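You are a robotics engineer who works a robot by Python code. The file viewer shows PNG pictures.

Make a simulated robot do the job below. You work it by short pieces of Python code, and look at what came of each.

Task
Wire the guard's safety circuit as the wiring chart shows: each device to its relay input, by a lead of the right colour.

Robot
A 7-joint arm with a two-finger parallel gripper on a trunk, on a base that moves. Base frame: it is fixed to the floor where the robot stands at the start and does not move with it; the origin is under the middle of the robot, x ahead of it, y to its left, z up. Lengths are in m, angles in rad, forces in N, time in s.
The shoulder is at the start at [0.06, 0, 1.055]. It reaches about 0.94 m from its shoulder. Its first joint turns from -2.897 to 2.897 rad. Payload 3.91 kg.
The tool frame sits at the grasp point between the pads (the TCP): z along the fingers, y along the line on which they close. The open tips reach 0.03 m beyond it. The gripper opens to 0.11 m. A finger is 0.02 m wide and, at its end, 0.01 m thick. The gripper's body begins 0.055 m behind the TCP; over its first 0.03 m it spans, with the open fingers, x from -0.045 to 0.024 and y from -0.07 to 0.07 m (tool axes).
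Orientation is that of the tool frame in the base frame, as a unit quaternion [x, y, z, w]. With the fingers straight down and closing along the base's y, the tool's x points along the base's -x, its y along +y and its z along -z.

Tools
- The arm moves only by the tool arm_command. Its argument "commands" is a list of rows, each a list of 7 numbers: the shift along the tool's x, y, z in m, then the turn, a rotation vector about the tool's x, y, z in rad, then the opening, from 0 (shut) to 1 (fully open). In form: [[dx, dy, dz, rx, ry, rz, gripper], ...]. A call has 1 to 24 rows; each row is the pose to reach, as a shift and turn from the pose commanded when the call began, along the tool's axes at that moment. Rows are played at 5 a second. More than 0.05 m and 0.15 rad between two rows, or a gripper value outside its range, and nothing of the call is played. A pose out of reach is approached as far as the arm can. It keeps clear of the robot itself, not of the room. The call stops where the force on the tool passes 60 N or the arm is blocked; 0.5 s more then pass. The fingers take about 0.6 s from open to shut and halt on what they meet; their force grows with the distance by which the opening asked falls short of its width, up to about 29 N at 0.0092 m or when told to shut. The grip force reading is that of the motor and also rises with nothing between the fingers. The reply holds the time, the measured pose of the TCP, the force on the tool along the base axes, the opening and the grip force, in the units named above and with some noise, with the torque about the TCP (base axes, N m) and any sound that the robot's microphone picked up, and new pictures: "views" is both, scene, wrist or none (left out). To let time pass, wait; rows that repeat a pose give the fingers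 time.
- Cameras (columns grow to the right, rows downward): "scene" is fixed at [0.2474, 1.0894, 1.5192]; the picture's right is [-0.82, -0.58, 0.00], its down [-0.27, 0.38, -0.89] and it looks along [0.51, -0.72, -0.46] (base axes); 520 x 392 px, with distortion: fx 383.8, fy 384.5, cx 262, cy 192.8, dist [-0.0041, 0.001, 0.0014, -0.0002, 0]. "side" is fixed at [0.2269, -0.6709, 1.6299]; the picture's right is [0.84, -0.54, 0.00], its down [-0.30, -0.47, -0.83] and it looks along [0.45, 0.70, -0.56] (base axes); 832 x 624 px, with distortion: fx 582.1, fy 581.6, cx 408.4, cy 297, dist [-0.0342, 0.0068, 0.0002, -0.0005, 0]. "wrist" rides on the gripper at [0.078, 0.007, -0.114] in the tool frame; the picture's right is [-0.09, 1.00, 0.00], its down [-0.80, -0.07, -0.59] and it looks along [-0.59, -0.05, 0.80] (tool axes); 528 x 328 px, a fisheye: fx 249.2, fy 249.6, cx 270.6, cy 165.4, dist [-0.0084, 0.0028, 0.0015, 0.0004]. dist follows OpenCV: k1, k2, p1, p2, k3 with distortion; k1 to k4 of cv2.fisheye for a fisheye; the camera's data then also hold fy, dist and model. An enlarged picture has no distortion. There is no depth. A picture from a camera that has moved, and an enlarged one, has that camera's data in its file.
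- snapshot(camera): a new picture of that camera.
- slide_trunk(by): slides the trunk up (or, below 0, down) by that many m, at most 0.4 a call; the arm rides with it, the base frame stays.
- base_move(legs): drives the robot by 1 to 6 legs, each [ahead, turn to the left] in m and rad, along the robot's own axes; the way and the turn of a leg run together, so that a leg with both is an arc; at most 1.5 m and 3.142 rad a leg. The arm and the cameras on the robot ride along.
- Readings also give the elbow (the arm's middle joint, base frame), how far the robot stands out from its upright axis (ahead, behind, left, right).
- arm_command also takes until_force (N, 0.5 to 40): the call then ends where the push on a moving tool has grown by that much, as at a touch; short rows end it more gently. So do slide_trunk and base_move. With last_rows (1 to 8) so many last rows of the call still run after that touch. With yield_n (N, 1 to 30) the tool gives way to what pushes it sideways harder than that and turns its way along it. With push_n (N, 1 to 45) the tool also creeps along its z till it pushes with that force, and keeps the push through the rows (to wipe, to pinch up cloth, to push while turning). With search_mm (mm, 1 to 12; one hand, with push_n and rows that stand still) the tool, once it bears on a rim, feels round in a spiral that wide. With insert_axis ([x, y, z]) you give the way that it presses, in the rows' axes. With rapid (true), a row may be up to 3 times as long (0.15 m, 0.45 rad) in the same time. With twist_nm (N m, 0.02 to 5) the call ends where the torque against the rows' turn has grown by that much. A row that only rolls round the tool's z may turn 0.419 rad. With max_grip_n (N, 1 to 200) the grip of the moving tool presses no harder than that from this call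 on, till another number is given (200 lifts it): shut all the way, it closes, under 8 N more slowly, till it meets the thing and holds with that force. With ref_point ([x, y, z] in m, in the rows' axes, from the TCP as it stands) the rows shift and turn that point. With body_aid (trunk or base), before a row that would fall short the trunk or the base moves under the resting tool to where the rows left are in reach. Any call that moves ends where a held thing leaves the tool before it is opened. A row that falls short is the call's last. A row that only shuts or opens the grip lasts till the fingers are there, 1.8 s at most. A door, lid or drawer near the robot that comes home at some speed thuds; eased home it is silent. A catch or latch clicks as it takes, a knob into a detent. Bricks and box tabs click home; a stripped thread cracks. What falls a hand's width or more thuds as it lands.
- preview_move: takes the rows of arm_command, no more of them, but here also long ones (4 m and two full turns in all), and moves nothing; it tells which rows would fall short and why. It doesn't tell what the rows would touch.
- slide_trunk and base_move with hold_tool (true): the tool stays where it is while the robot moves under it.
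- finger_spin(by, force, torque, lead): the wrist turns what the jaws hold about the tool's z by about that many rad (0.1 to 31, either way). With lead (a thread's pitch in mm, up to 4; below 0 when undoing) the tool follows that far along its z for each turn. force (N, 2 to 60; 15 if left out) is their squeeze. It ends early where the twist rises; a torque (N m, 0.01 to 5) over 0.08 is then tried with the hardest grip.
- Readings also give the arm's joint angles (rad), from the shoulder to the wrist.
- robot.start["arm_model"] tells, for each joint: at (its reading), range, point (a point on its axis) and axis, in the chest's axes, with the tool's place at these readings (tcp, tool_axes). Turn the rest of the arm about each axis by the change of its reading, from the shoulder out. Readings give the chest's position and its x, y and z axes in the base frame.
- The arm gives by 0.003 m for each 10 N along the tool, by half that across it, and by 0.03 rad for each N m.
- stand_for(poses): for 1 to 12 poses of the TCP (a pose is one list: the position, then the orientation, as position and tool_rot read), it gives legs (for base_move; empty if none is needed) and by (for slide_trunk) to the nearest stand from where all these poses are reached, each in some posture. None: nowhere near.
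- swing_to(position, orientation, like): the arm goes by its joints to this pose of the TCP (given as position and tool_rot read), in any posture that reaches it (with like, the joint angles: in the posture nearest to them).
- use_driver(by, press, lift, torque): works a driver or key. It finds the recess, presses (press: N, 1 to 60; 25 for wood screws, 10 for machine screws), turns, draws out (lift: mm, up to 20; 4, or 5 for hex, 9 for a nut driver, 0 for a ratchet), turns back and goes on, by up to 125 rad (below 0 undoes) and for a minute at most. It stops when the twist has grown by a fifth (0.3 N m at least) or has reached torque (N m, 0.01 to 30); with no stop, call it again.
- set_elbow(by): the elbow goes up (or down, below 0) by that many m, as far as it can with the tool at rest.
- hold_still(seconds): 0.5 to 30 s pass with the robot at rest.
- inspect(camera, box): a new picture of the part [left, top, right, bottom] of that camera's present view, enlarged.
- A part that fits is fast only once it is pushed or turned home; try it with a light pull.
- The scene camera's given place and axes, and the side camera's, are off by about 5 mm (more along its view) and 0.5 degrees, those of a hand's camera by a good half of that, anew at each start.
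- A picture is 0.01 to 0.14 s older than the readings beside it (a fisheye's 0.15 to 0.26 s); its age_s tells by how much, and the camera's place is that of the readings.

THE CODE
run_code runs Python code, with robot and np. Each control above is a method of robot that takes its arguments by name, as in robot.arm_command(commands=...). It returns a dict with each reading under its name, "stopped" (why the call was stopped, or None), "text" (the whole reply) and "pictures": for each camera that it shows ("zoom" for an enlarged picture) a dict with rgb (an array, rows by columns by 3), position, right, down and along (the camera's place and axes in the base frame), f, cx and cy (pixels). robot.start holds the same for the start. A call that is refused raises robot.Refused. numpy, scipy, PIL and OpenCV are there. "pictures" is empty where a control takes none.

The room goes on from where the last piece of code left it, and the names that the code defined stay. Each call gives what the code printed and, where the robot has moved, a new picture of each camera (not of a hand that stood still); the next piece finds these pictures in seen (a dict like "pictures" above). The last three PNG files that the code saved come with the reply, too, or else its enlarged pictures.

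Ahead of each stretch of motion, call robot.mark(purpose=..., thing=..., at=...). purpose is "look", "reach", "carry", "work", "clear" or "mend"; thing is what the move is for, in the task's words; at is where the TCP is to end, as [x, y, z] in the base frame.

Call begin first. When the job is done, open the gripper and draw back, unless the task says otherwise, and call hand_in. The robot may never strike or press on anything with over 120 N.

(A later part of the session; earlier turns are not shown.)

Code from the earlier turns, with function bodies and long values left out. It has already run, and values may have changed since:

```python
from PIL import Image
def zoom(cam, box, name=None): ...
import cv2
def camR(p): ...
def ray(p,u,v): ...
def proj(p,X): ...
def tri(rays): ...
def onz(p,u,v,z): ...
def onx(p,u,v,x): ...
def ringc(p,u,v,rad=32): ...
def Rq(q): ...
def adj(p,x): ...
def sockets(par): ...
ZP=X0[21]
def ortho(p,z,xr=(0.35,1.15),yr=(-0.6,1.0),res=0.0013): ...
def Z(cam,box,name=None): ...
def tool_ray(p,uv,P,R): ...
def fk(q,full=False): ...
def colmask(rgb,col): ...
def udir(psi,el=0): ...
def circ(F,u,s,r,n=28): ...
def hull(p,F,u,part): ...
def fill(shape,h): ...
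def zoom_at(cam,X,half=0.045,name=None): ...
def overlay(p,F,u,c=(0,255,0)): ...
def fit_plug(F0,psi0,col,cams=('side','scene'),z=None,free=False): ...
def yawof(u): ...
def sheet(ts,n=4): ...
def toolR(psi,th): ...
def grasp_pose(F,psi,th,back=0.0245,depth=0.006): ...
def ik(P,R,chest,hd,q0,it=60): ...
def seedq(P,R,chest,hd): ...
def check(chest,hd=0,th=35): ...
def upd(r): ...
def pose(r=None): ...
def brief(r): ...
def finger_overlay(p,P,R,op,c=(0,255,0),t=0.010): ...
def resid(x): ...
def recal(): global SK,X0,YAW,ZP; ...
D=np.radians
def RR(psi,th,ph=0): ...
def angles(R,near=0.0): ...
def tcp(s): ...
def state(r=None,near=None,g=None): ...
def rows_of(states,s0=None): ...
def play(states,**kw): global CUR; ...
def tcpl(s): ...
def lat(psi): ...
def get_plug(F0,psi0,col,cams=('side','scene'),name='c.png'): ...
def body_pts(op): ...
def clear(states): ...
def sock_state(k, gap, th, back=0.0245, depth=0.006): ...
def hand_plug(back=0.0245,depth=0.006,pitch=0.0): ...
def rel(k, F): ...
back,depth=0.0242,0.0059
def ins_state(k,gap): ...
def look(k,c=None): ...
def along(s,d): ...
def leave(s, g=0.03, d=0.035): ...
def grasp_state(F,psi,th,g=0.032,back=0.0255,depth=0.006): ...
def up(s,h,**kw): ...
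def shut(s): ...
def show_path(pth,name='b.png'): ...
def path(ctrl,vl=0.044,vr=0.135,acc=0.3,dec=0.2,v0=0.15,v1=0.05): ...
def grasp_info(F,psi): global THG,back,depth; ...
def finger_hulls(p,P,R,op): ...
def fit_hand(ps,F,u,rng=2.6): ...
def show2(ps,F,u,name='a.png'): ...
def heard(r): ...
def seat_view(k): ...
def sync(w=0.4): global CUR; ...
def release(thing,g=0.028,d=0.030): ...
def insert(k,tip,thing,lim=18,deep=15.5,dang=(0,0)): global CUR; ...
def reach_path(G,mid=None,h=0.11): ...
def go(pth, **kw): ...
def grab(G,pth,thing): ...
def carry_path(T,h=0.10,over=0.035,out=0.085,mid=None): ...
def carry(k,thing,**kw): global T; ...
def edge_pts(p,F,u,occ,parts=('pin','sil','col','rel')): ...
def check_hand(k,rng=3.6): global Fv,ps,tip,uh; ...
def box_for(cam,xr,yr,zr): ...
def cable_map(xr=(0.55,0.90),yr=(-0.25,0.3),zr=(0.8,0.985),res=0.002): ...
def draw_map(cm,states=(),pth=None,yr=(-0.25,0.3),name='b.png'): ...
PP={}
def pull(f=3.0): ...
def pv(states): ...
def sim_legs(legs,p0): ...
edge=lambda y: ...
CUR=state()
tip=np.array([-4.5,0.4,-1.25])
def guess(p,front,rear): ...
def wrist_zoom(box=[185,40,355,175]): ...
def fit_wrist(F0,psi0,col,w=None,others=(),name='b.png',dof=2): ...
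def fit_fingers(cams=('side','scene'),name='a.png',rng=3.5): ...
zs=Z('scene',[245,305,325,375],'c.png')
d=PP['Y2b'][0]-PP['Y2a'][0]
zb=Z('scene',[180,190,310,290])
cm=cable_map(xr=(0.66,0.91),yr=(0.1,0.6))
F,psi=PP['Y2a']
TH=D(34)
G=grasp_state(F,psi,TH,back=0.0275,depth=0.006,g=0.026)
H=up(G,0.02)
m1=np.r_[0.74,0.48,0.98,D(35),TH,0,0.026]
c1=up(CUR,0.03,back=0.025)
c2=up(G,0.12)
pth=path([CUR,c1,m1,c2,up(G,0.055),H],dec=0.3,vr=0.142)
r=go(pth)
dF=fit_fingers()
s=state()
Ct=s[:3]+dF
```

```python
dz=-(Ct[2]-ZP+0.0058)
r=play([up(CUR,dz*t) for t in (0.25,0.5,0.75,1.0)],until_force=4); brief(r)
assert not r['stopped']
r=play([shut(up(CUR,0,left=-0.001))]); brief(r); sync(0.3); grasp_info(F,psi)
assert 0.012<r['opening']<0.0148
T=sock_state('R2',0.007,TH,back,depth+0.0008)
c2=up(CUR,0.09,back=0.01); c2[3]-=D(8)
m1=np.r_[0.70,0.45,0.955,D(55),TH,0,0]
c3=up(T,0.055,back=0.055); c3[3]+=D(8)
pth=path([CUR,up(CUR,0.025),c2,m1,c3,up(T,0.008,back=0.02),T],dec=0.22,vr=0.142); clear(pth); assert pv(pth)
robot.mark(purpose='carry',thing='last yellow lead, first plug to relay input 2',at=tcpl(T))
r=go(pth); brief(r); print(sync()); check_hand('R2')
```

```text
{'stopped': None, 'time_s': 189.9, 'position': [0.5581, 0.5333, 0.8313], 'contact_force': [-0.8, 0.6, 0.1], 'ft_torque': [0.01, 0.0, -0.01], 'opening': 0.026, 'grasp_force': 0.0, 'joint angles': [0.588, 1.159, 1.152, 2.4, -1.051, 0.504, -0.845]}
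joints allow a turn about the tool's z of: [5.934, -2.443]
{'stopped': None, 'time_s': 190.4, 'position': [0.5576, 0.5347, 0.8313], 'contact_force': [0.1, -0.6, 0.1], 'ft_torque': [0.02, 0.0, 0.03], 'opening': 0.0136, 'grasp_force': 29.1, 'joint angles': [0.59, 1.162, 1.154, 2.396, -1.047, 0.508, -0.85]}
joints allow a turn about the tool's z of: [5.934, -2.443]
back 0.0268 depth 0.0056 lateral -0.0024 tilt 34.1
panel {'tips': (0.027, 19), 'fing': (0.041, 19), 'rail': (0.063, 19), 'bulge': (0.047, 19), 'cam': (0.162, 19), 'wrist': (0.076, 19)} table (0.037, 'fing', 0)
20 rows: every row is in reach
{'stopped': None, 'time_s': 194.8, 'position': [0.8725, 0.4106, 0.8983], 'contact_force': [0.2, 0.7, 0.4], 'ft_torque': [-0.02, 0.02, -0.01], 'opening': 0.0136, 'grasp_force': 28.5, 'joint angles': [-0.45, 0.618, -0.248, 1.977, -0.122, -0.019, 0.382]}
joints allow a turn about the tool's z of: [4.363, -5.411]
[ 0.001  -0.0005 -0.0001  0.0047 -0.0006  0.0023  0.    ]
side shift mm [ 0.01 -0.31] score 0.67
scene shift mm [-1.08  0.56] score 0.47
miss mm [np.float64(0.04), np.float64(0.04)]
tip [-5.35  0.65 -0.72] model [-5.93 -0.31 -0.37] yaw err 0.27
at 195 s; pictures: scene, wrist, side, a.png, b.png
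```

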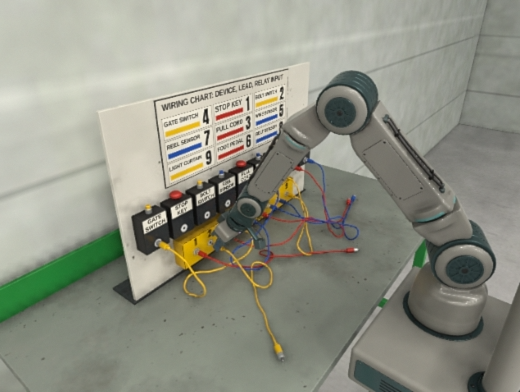

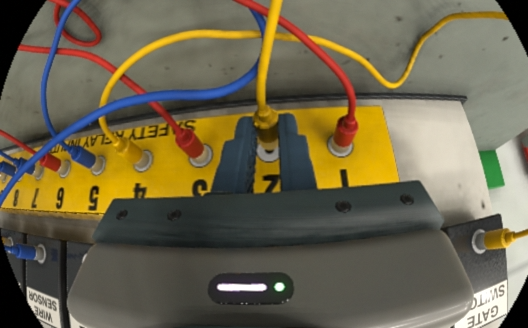

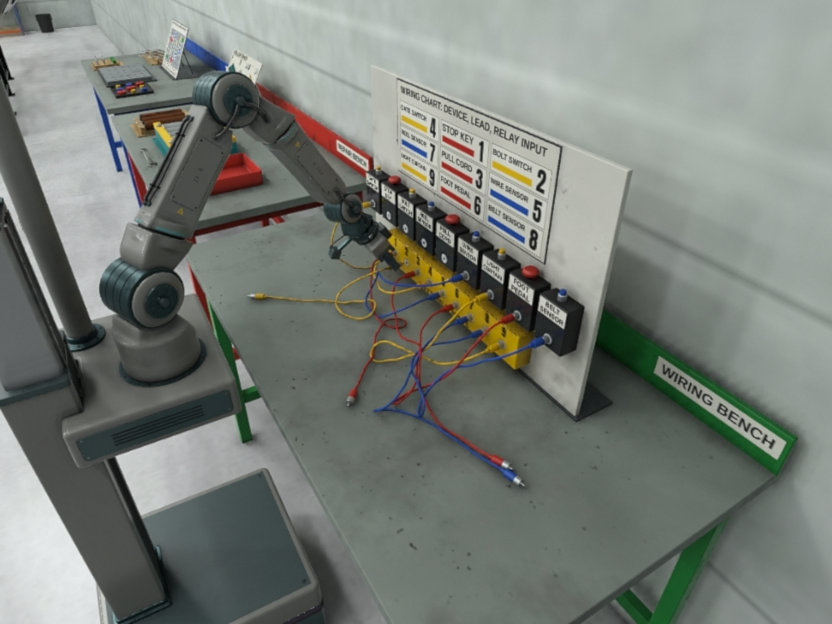

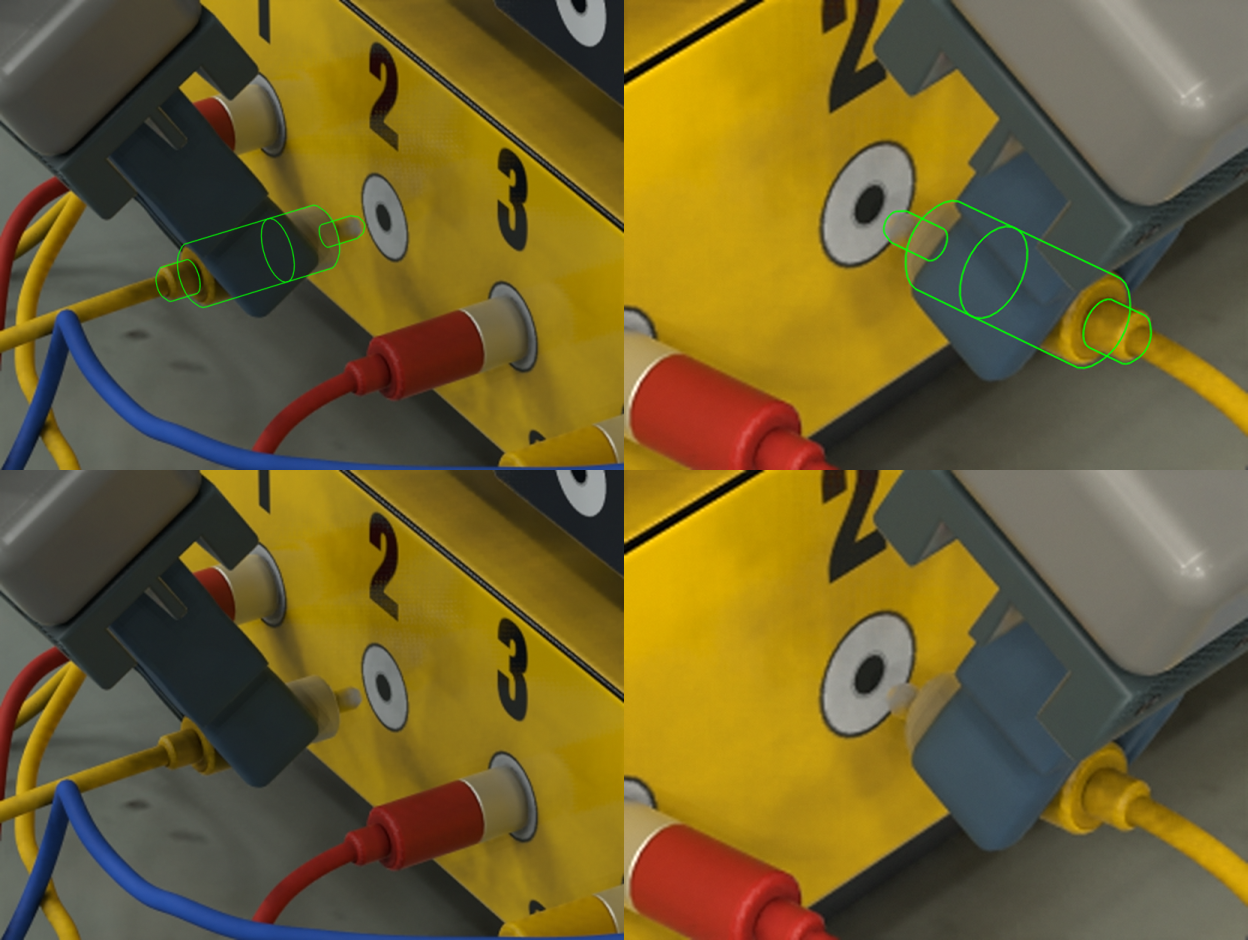

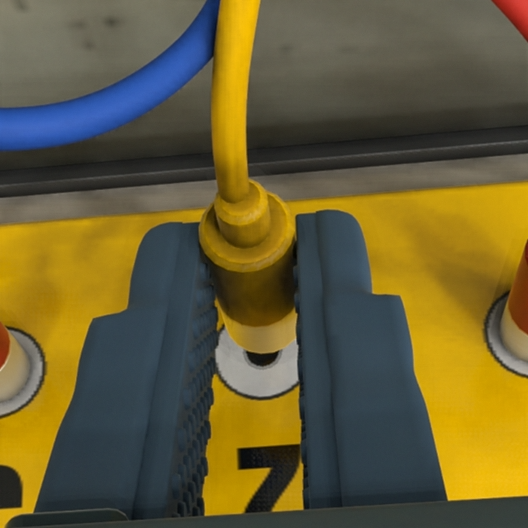

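```python
ok=insert('R2',tip,'last yellow lead, press plug home in relay input 2 and try it')
Z('side',[235,235,455,420],'b.png'); Z('side',[350,320,550,500],'c.png');
```

```text
push: None | heard snap | force [-8.5 -0.8 -0.3] | tip [10.6  1.3  1. ] | q [-0.412, 0.641, -0.215, 1.915, -0.129, 0.03, 0.372]
pull: force [3.9, -0.4, -3.5] moved mm 0.13 None
OK
at 197 s; pictures: scene, wrist, side, a.png, b.png, c.png
```

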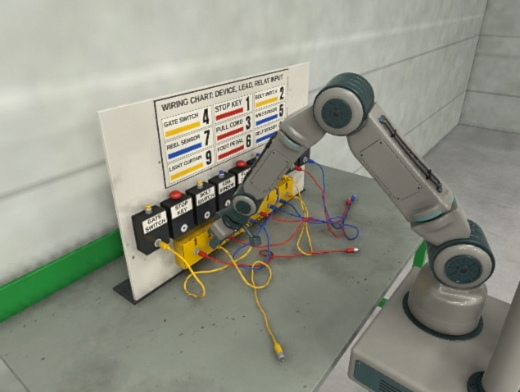

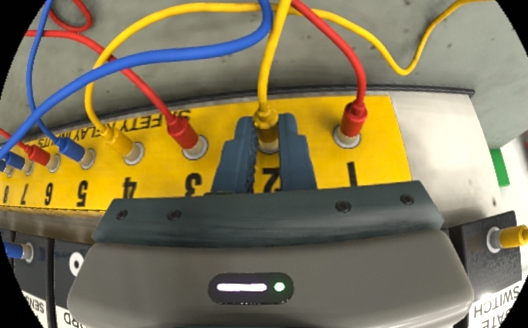

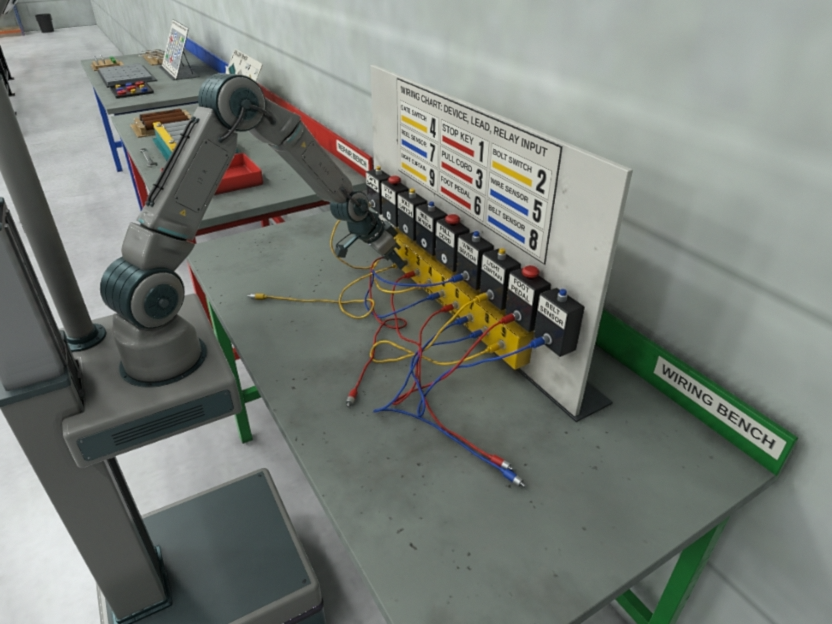

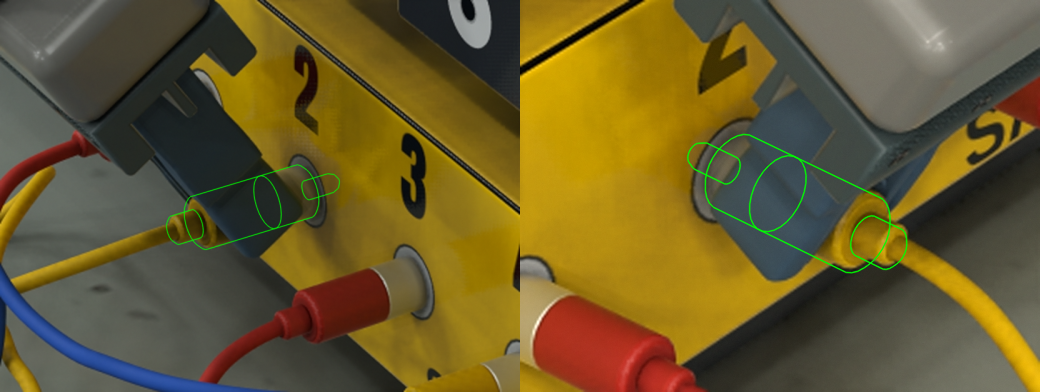

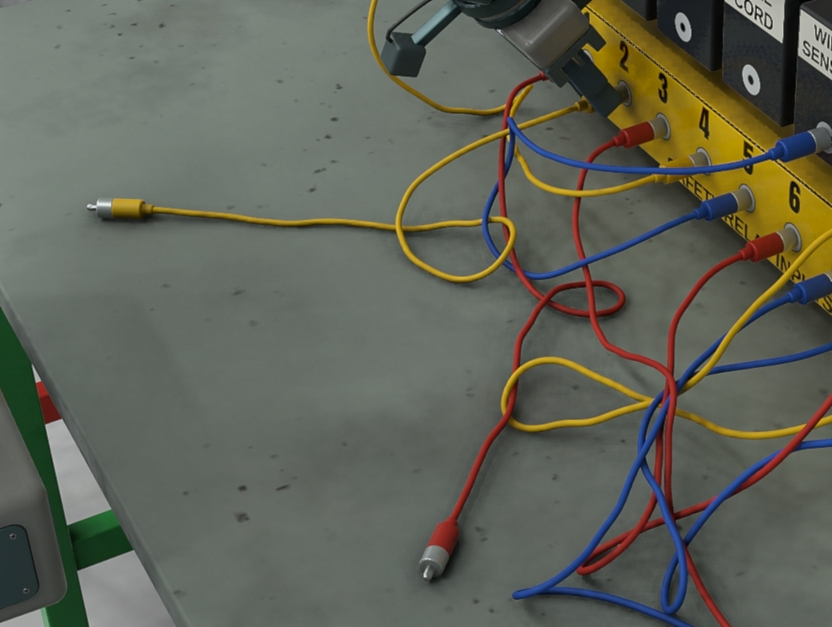

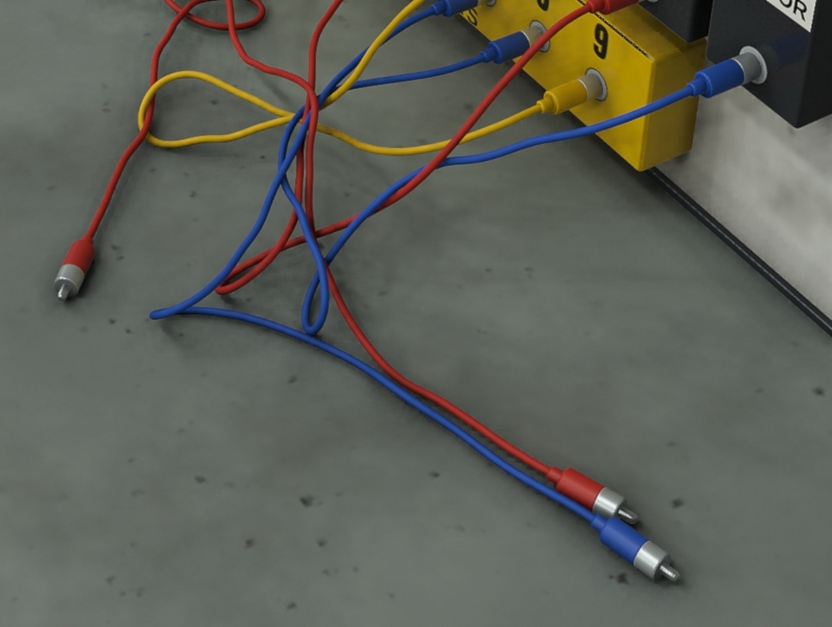

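```python
zz=Z('side',[235,235,455,420])
release('last yellow lead, plug in relay input 2')
F,psi=guess(zz,(431,568),(447,522)); F,psi=get_plug(F,psi,'R'); 
TH=D(32); G=grasp_state(F,psi,TH,back=0.0265,depth=0.0062)
m1=np.r_[0.74,0.32,0.985,D(-40),TH,0,0.03]
c1=up(CUR,0.04,back=0.025); c2=up(G,0.13); c2[3]+=D(9)
pth=path([CUR,c1,m1,c2,up(G,0.05),up(G,0.025),G],vr=0.142); clear(pth); assert pv(pth)
if grab(G,pth,'last red lead, second plug (for the stop key)'):
    T=sock_state('D2',0.007,TH,back,depth+0.0008)
    c2=up(CUR,0.09,back=0.02); c2[3]+=D(8)
    m1=np.r_[0.68,0.32,0.97,D(-65),TH,0,0]
    c3=up(T,0.01,back=0.075); c3[3]-=D(10)
    pth=path([CUR,up(CUR,0.025),c2,m1,c3,up(T,0.0,back=0.025),T],dec=0.18,vr=0.14); clear(pth); assert pv(pth)
    robot.mark(purpose='carry',thing='last red lead, second plug to the stop key',at=tcpl(T))
    r=go(pth); brief(r); print(sync()); check_hand('D2')
```

```text
release None [-0.8, -1.2, 0.2] [ 0.0004  0.0009 -0.0008 -0.0016 -0.0003  0.0006] None
side [0.5886 0.1021 0.8065] -136.3
scene [0.5888 0.1015 0.8065] -136.2
panel {'tips': (0.036, 0), 'fing': (0.049, 0), 'rail': (0.071, 0), 'bulge': (0.056, 0), 'cam': (0.159, 19), 'wrist': (0.085, 0)} table (0.025, 'fing', 21)
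22 rows: every row is in reach
{'stopped': None, 'time_s': 204.7, 'position': [0.6111, 0.1269, 0.8313], 'contact_force': [-0.5, 0.3, 0.3], 'ft_torque': [0.0, 0.02, 0.01], 'opening': 0.0136, 'grasp_force': 29.6, 'joint angles': [-0.56, 1.044, -1.016, 2.152, 0.56, 0.67, 1.543]}
joints allow a turn about the tool's z of: [1.92, -5.934]
[-0.0022  0.0017  0.0003 -0.0028  0.0012 -0.0033  0.    ]
back 0.0261 depth 0.0059 lateral 0.0029 tilt 32.1
panel {'tips': (0.026, 21), 'fing': (0.039, 21), 'rail': (0.059, 21), 'bulge': (0.043, 21), 'cam': (0.159, 21), 'wrist': (0.113, 21)} table (0.037, 'fing', 0)
22 rows: every row is in reach
{'stopped': None, 'time_s': 209.5, 'position': [0.8781, 0.5021, 0.9934], 'contact_force': [0.4, 0.2, 0.2], 'ft_torque': [0.0, -0.02, 0.05], 'opening': 0.0136, 'grasp_force': 29.3, 'joint angles': [-0.784, 0.532, -0.468, 1.803, 0.063, 0.333, 0.356]}
joints allow a turn about the tool's z of: [3.491, -4.363]
[ 0.0013  0.0011 -0.     -0.0055 -0.0011  0.0025  0.    ]
side shift mm [0.31 0.18] score 0.66
scene shift mm [-0.01 -0.82] score 0.63
miss mm [np.float64(0.33), np.float64(0.33)]
tip [-5.48  0.48 -0.08] model [-5.75  0.98 -0.35] yaw err -0.31
at 210 s; pictures: scene, wrist, side, c.png, a.png, b.png
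```

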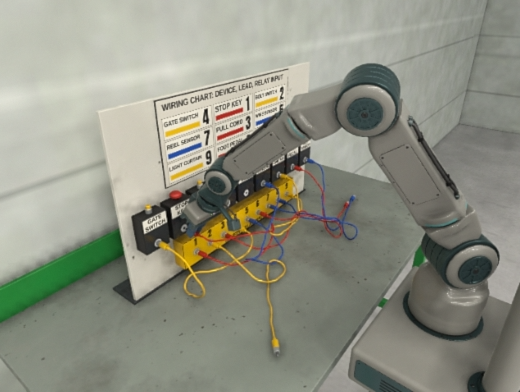

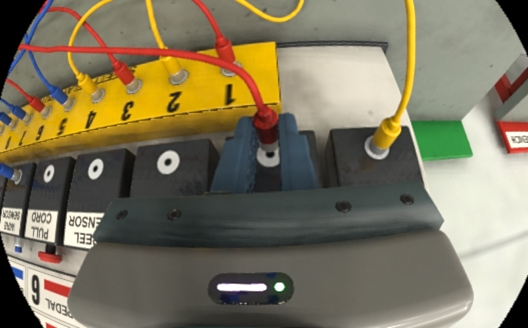

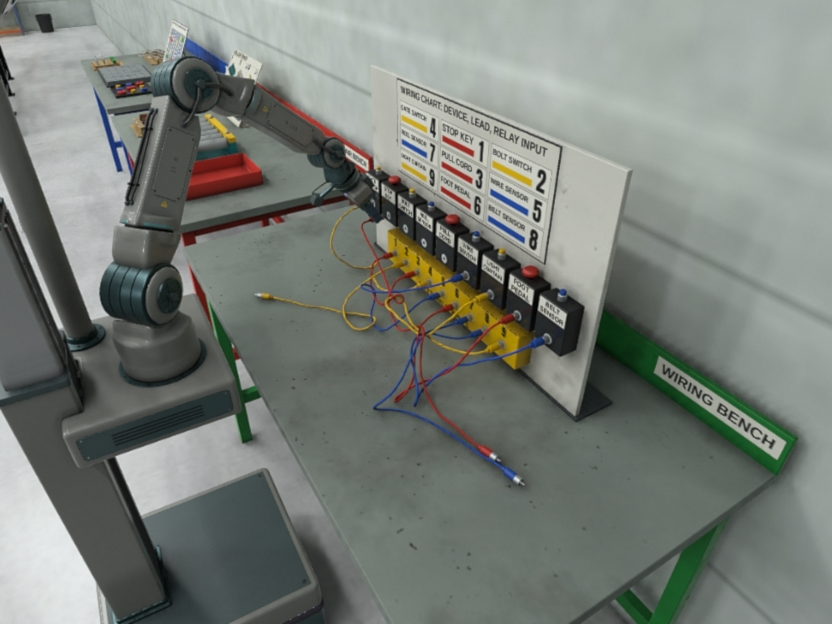

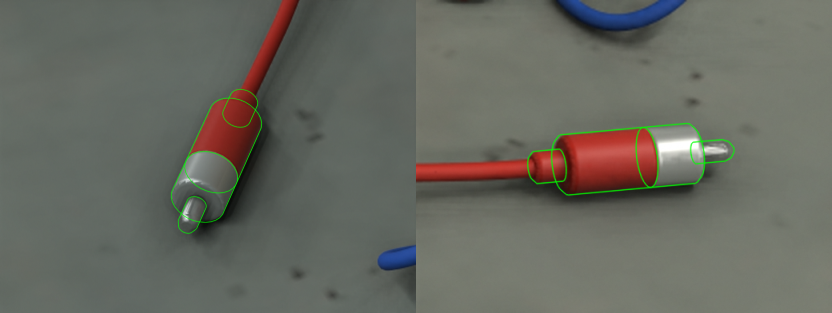

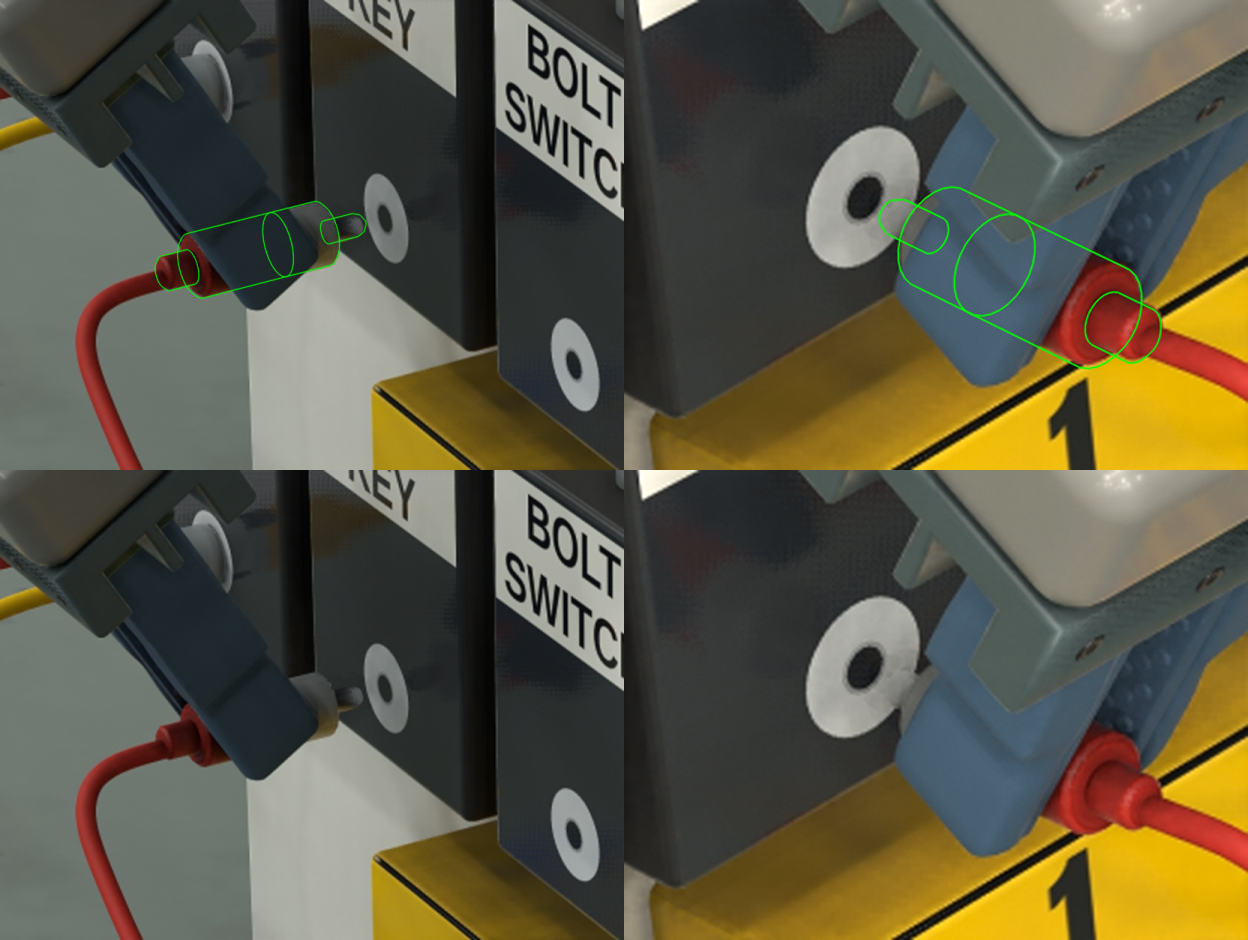

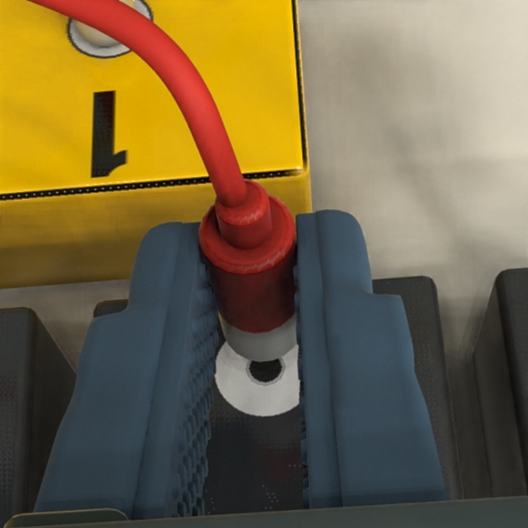

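```python
ok=insert('D2',tip,'last red lead, press plug home in the stop key and try it')
zz=Z('side',[245,195,485,385],'b.png'); zr=Z('side',[350,320,550,500],'c.png');
```

```text
push: None | heard snap | force [-9.4 -0.7  0.7] | tip [ 9.4 -0.8  0.6] | q [-0.74, 0.564, -0.44, 1.742, 0.073, 0.367, 0.333]
pull: force [3.1, -0.1, -0.2] moved mm 0.27 None
OK
at 212 s; pictures: scene, wrist, side, a.png, b.png, c.png
```

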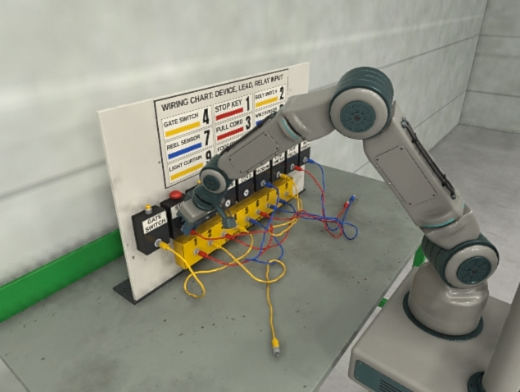

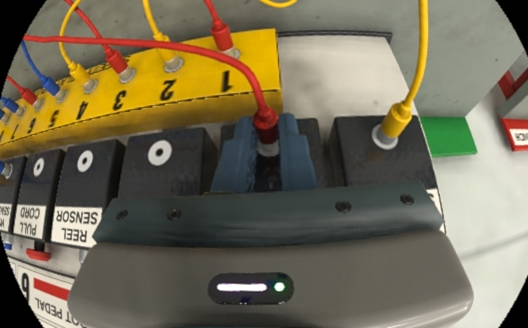

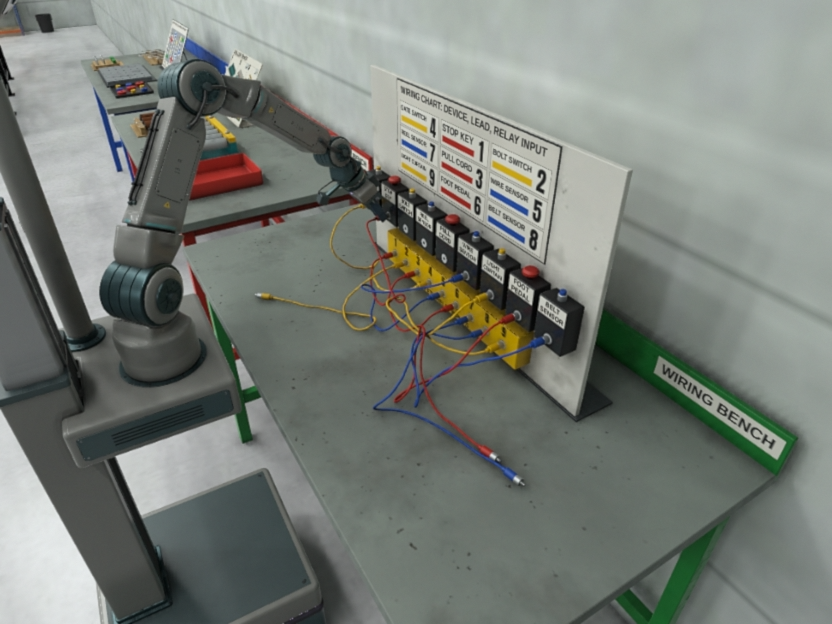

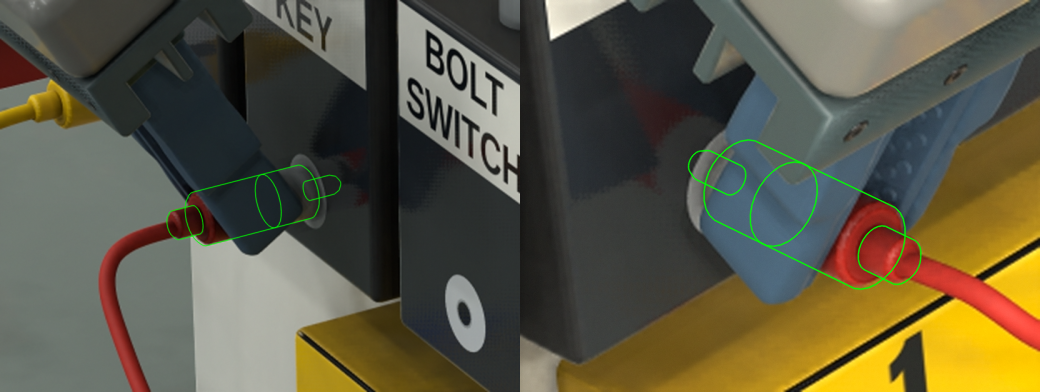

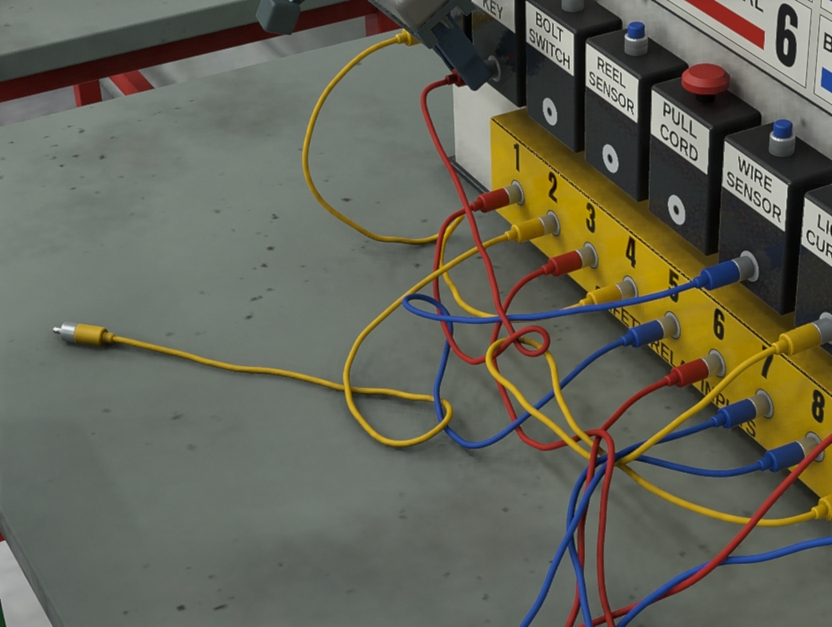

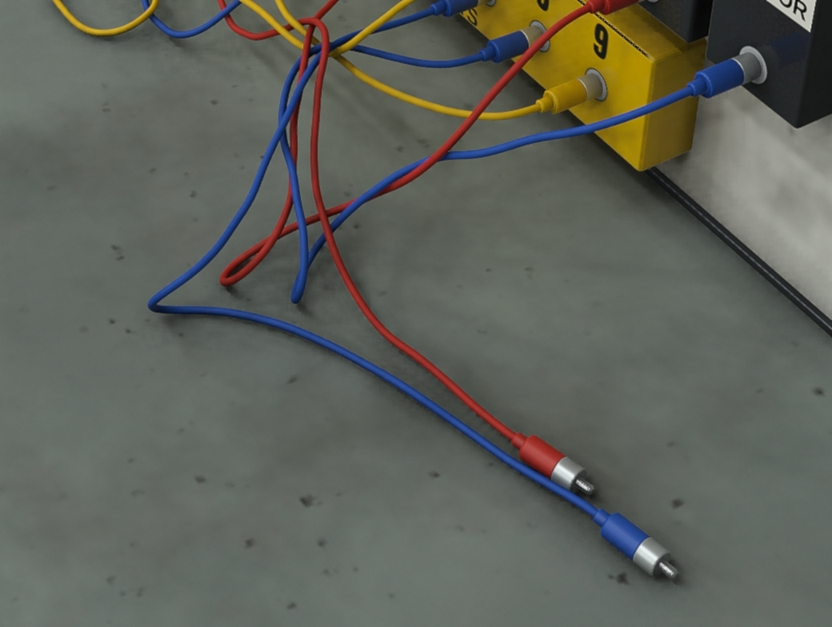

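```python
release('last red lead, plug in the stop key')
F,psi=guess(zz,(62,331),(106,339)); F,psi=get_plug(F,psi,'Y'); print(np.degrees(psi))
TH=D(32); G=grasp_state(F,psi,TH,back=0.0265,depth=0.0062)
m1=np.r_[0.74,0.52,1.0,D(40),TH,0,0.03]
c1=up(CUR,0.012,back=0.025); c2=up(G,0.13); c2[3]-=D(9)
pth=path([CUR,c1,m1,c2,up(G,0.05),up(G,0.025),G],vr=0.144); clear(pth); assert pv(pth) and len(pth)<=23
if grab(G,pth,'last yellow lead, second plug (for the bolt switch)'):
    T=sock_state('D3',0.007,TH,back,depth+0.0008)
    c2=up(CUR,0.09,back=0.02); c2[3]-=D(8)
    m1=np.r_[0.70,0.47,0.975,D(62),TH,0,0]
    c3=up(T,0.012,back=0.075); c3[3]+=D(10)
    pth=path([CUR,up(CUR,0.025),c2,m1,c3,up(T,0.002,back=0.025),T],dec=0.2,vr=0.14); clear(pth); assert pv(pth)
    robot.mark(purpose='carry',thing='last yellow lead, second plug to the bolt switch',at=tcpl(T))
    r=go(pth); brief(r); print(sync()); check_hand('D3')
```

```text
release None [-0.2, -0.7, 0.0] [ 0.0001 -0.0006 -0.0004  0.0025  0.0032 -0.0001] None
side [0.5779 0.5749 0.8065] 133.0
scene [0.5775 0.5749 0.8065] 132.4
132.68031923128552
panel {'tips': (0.038, 0), 'fing': (0.05, 0), 'rail': (0.111, 0), 'bulge': (0.097, 0), 'cam': (0.171, 0), 'wrist': (0.125, 0)} table (0.025, 'fing', 21)
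22 rows: every row is in reach
{'stopped': None, 'time_s': 218.9, 'position': [0.5993, 0.5502, 0.8319], 'contact_force': [0.2, 0.1, 1.5], 'ft_torque': [0.03, 0.08, -0.01], 'opening': 0.0132, 'grasp_force': 29.6, 'joint angles': [0.091, 0.77, 0.614, 2.196, 0.192, 0.515, -2.138]}
joints allow a turn about the tool's z of: [5.934, -2.094]
[-0.0014  0.0001  0.0009  0.003  -0.0029  0.0037  0.    ]
back 0.0255 depth 0.0053 lateral -0.0011 tilt 31.8
panel {'tips': (0.025, 21), 'fing': (0.038, 21), 'rail': (0.059, 21), 'bulge': (0.042, 21), 'cam': (0.158, 21), 'wrist': (0.112, 21)} table (0.037, 'fing', 0)
22 rows: every row is in reach
{'stopped': None, 'time_s': 223.8, 'position': [0.8734, 0.4141, 0.9948], 'contact_force': [-0.4, 0.3, -0.1], 'ft_torque': [-0.01, -0.02, 0.01], 'opening': 0.0132, 'grasp_force': 29.4, 'joint angles': [-0.592, 0.461, -0.419, 1.904, 0.223, 0.269, 0.037]}
joints allow a turn about the tool's z of: [3.84, -4.189]
[-0.0006 -0.0009  0.0008 -0.0016 -0.0011  0.0014  0.    ]
side shift mm [0.83 0.12] score 0.61
scene shift mm [-0.94 -0.01] score 0.46
miss mm [np.float64(0.1), np.float64(0.1)]
tip [-6.44 -0.84  0.07] model [-7.56 -0.99  0.48] yaw err -0.09
at 224 s; pictures: scene, wrist, side, c.png, a.png, b.png
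```

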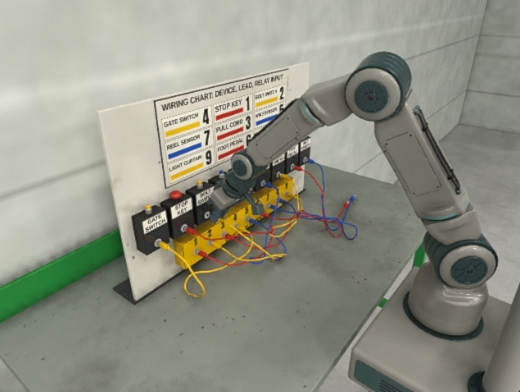

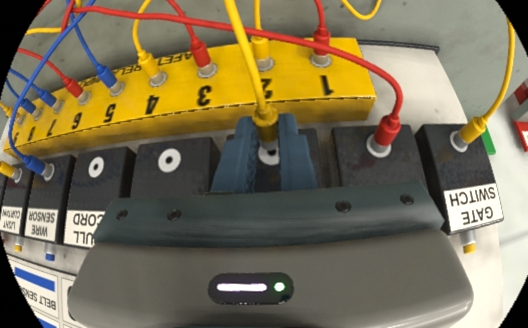

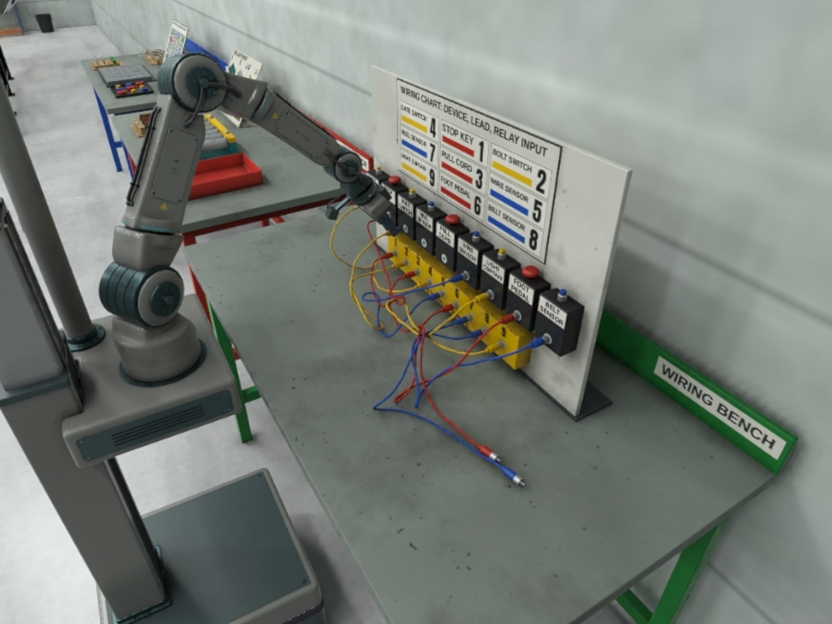

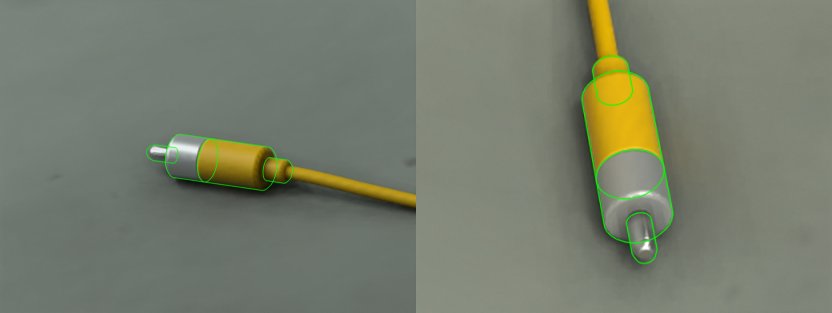

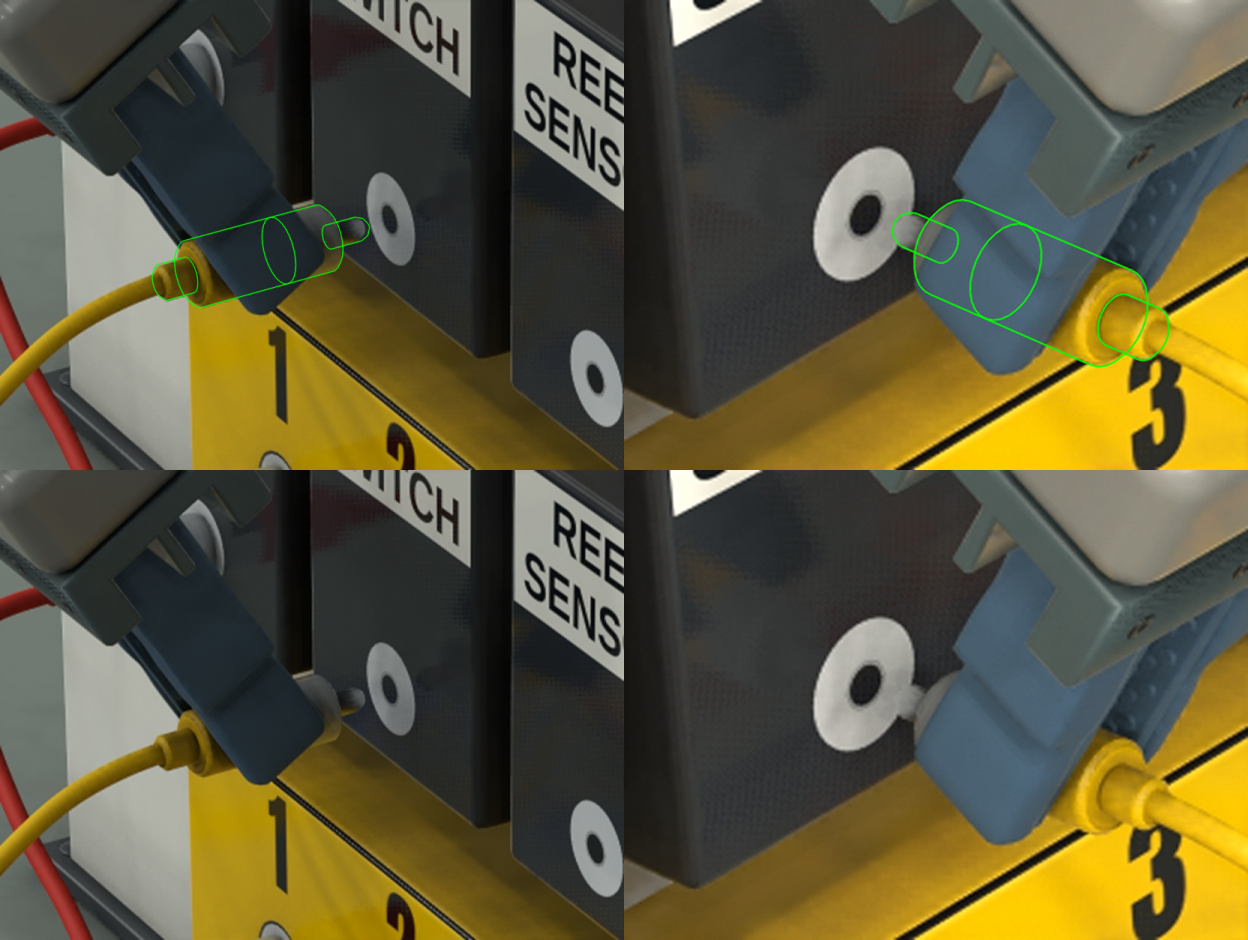

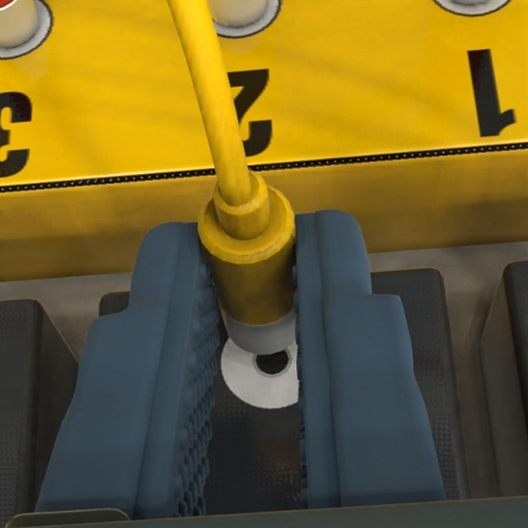

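```python
ok=insert('D3',tip,'last yellow lead, press plug home in the bolt switch and try it')
zr=Z('side',[350,320,550,500],'b.png')
F_,p_=guess(zr,(662,566),(606,519)); PP['B3a']=get_plug(F_,p_,'B')
F_,p_=guess(zr,(580,482),(522,443)); PP['R3b']=get_plug(F_,p_,'R',name=None)
d=PP['R3b'][0]-PP['B3a'][0]; print(d@udir(PP['B3a'][1]),d@lat(PP['B3a'][1]))
```

```text
push: None | heard snap | force [-10.6   0.5   0.7] | tip [10.5 -1.2  0.3] | q [-0.562, 0.501, -0.403, 1.831, 0.23, 0.312, 0.028]
pull: force [3.2, 0.0, 0.5] moved mm 0.07 None
OK
side [ 0.7455 -0.2317  0.8065] -81.4
scene [ 0.7457 -0.2311  0.8065] -80.2
side [ 0.7449 -0.169   0.8065] -77.4
scene [ 0.7443 -0.1687  0.8065] -78.1
-0.06197579751512868 0.009055574384695578
at 226 s; pictures: scene, wrist, side, a.png, b.png, c.png
```

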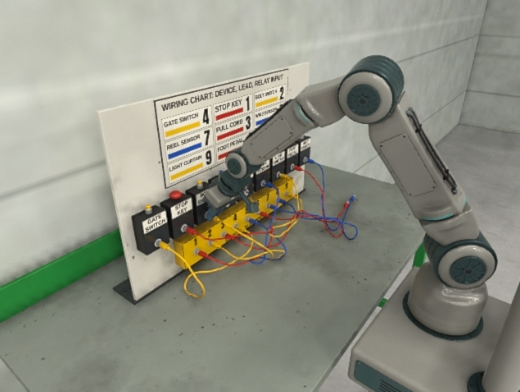

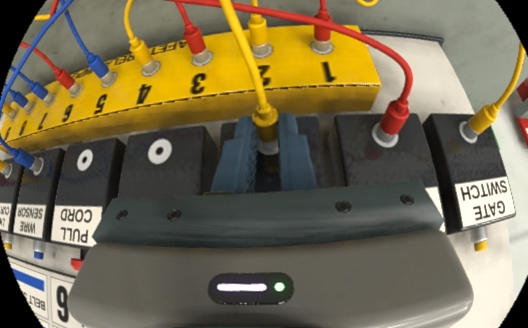

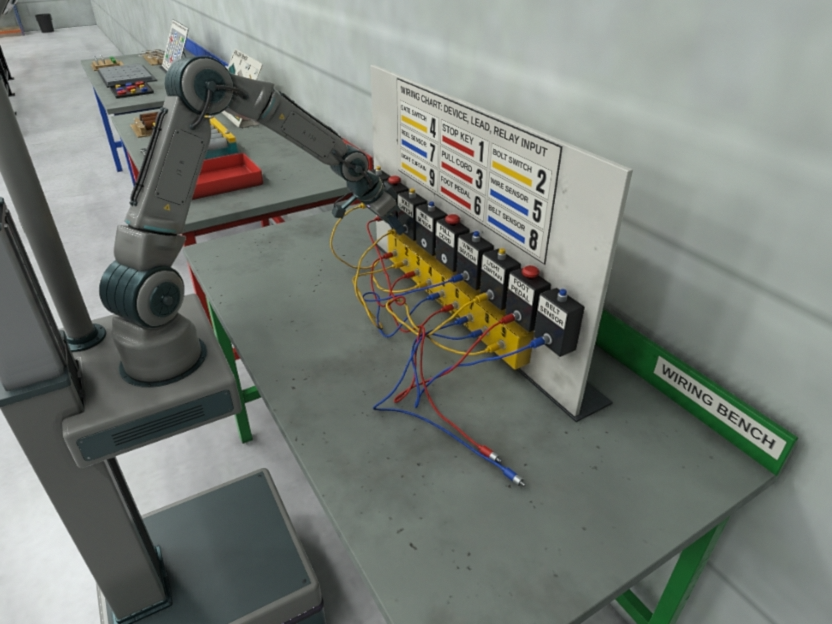

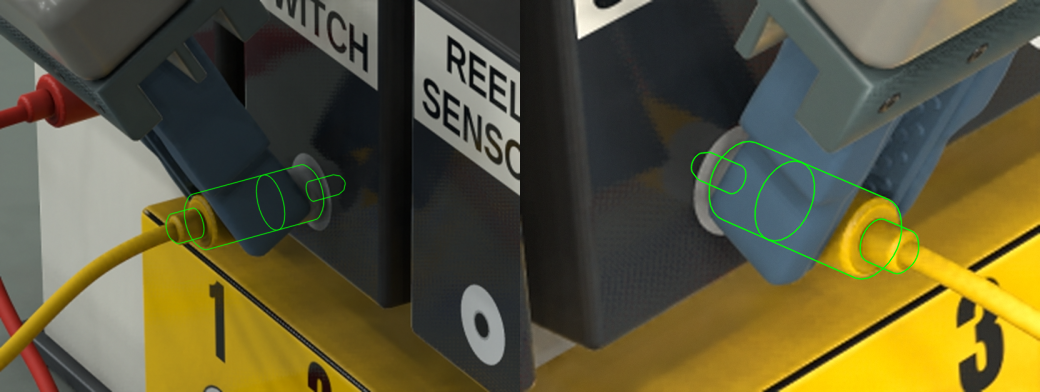

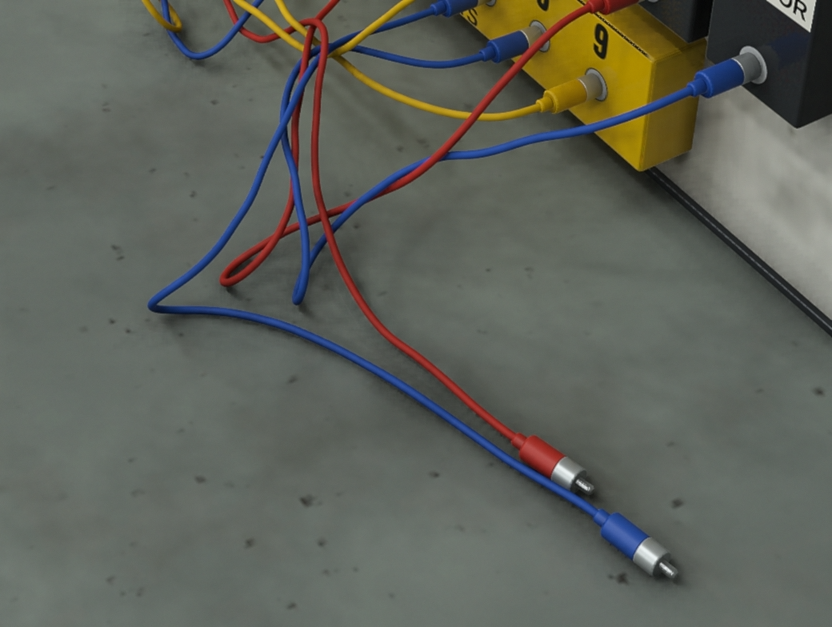

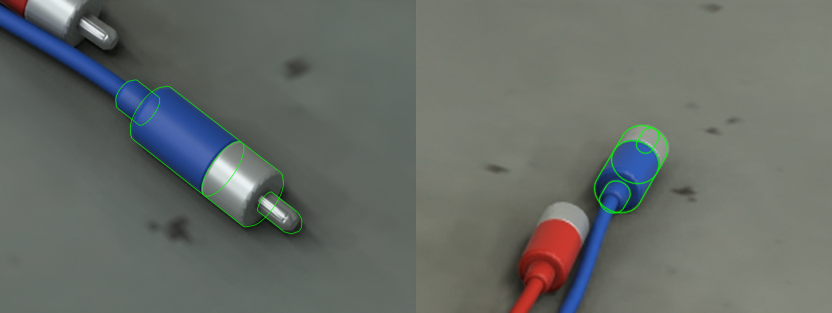

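```python
release('last yellow lead, plug in the bolt switch')
F,psi=get_plug(*PP['B3a'],'B')
print(F,np.degrees(psi)); print(CUR)
```

```text
release None [0.0, 0.1, -0.3] [-0.001   0.0002 -0.0003 -0.0009  0.0032  0.0009] None
side [ 0.7455 -0.2317  0.8065] -81.4
scene [ 0.7457 -0.2312  0.8065] -80.3
[ 0.7456 -0.2315  0.8065] -80.83707604002684
[ 0.8801  0.4153  0.9888 -0.0406  0.5593  0.0009  0.028 ]
at 228 s; pictures: scene, wrist, side, c.png
```

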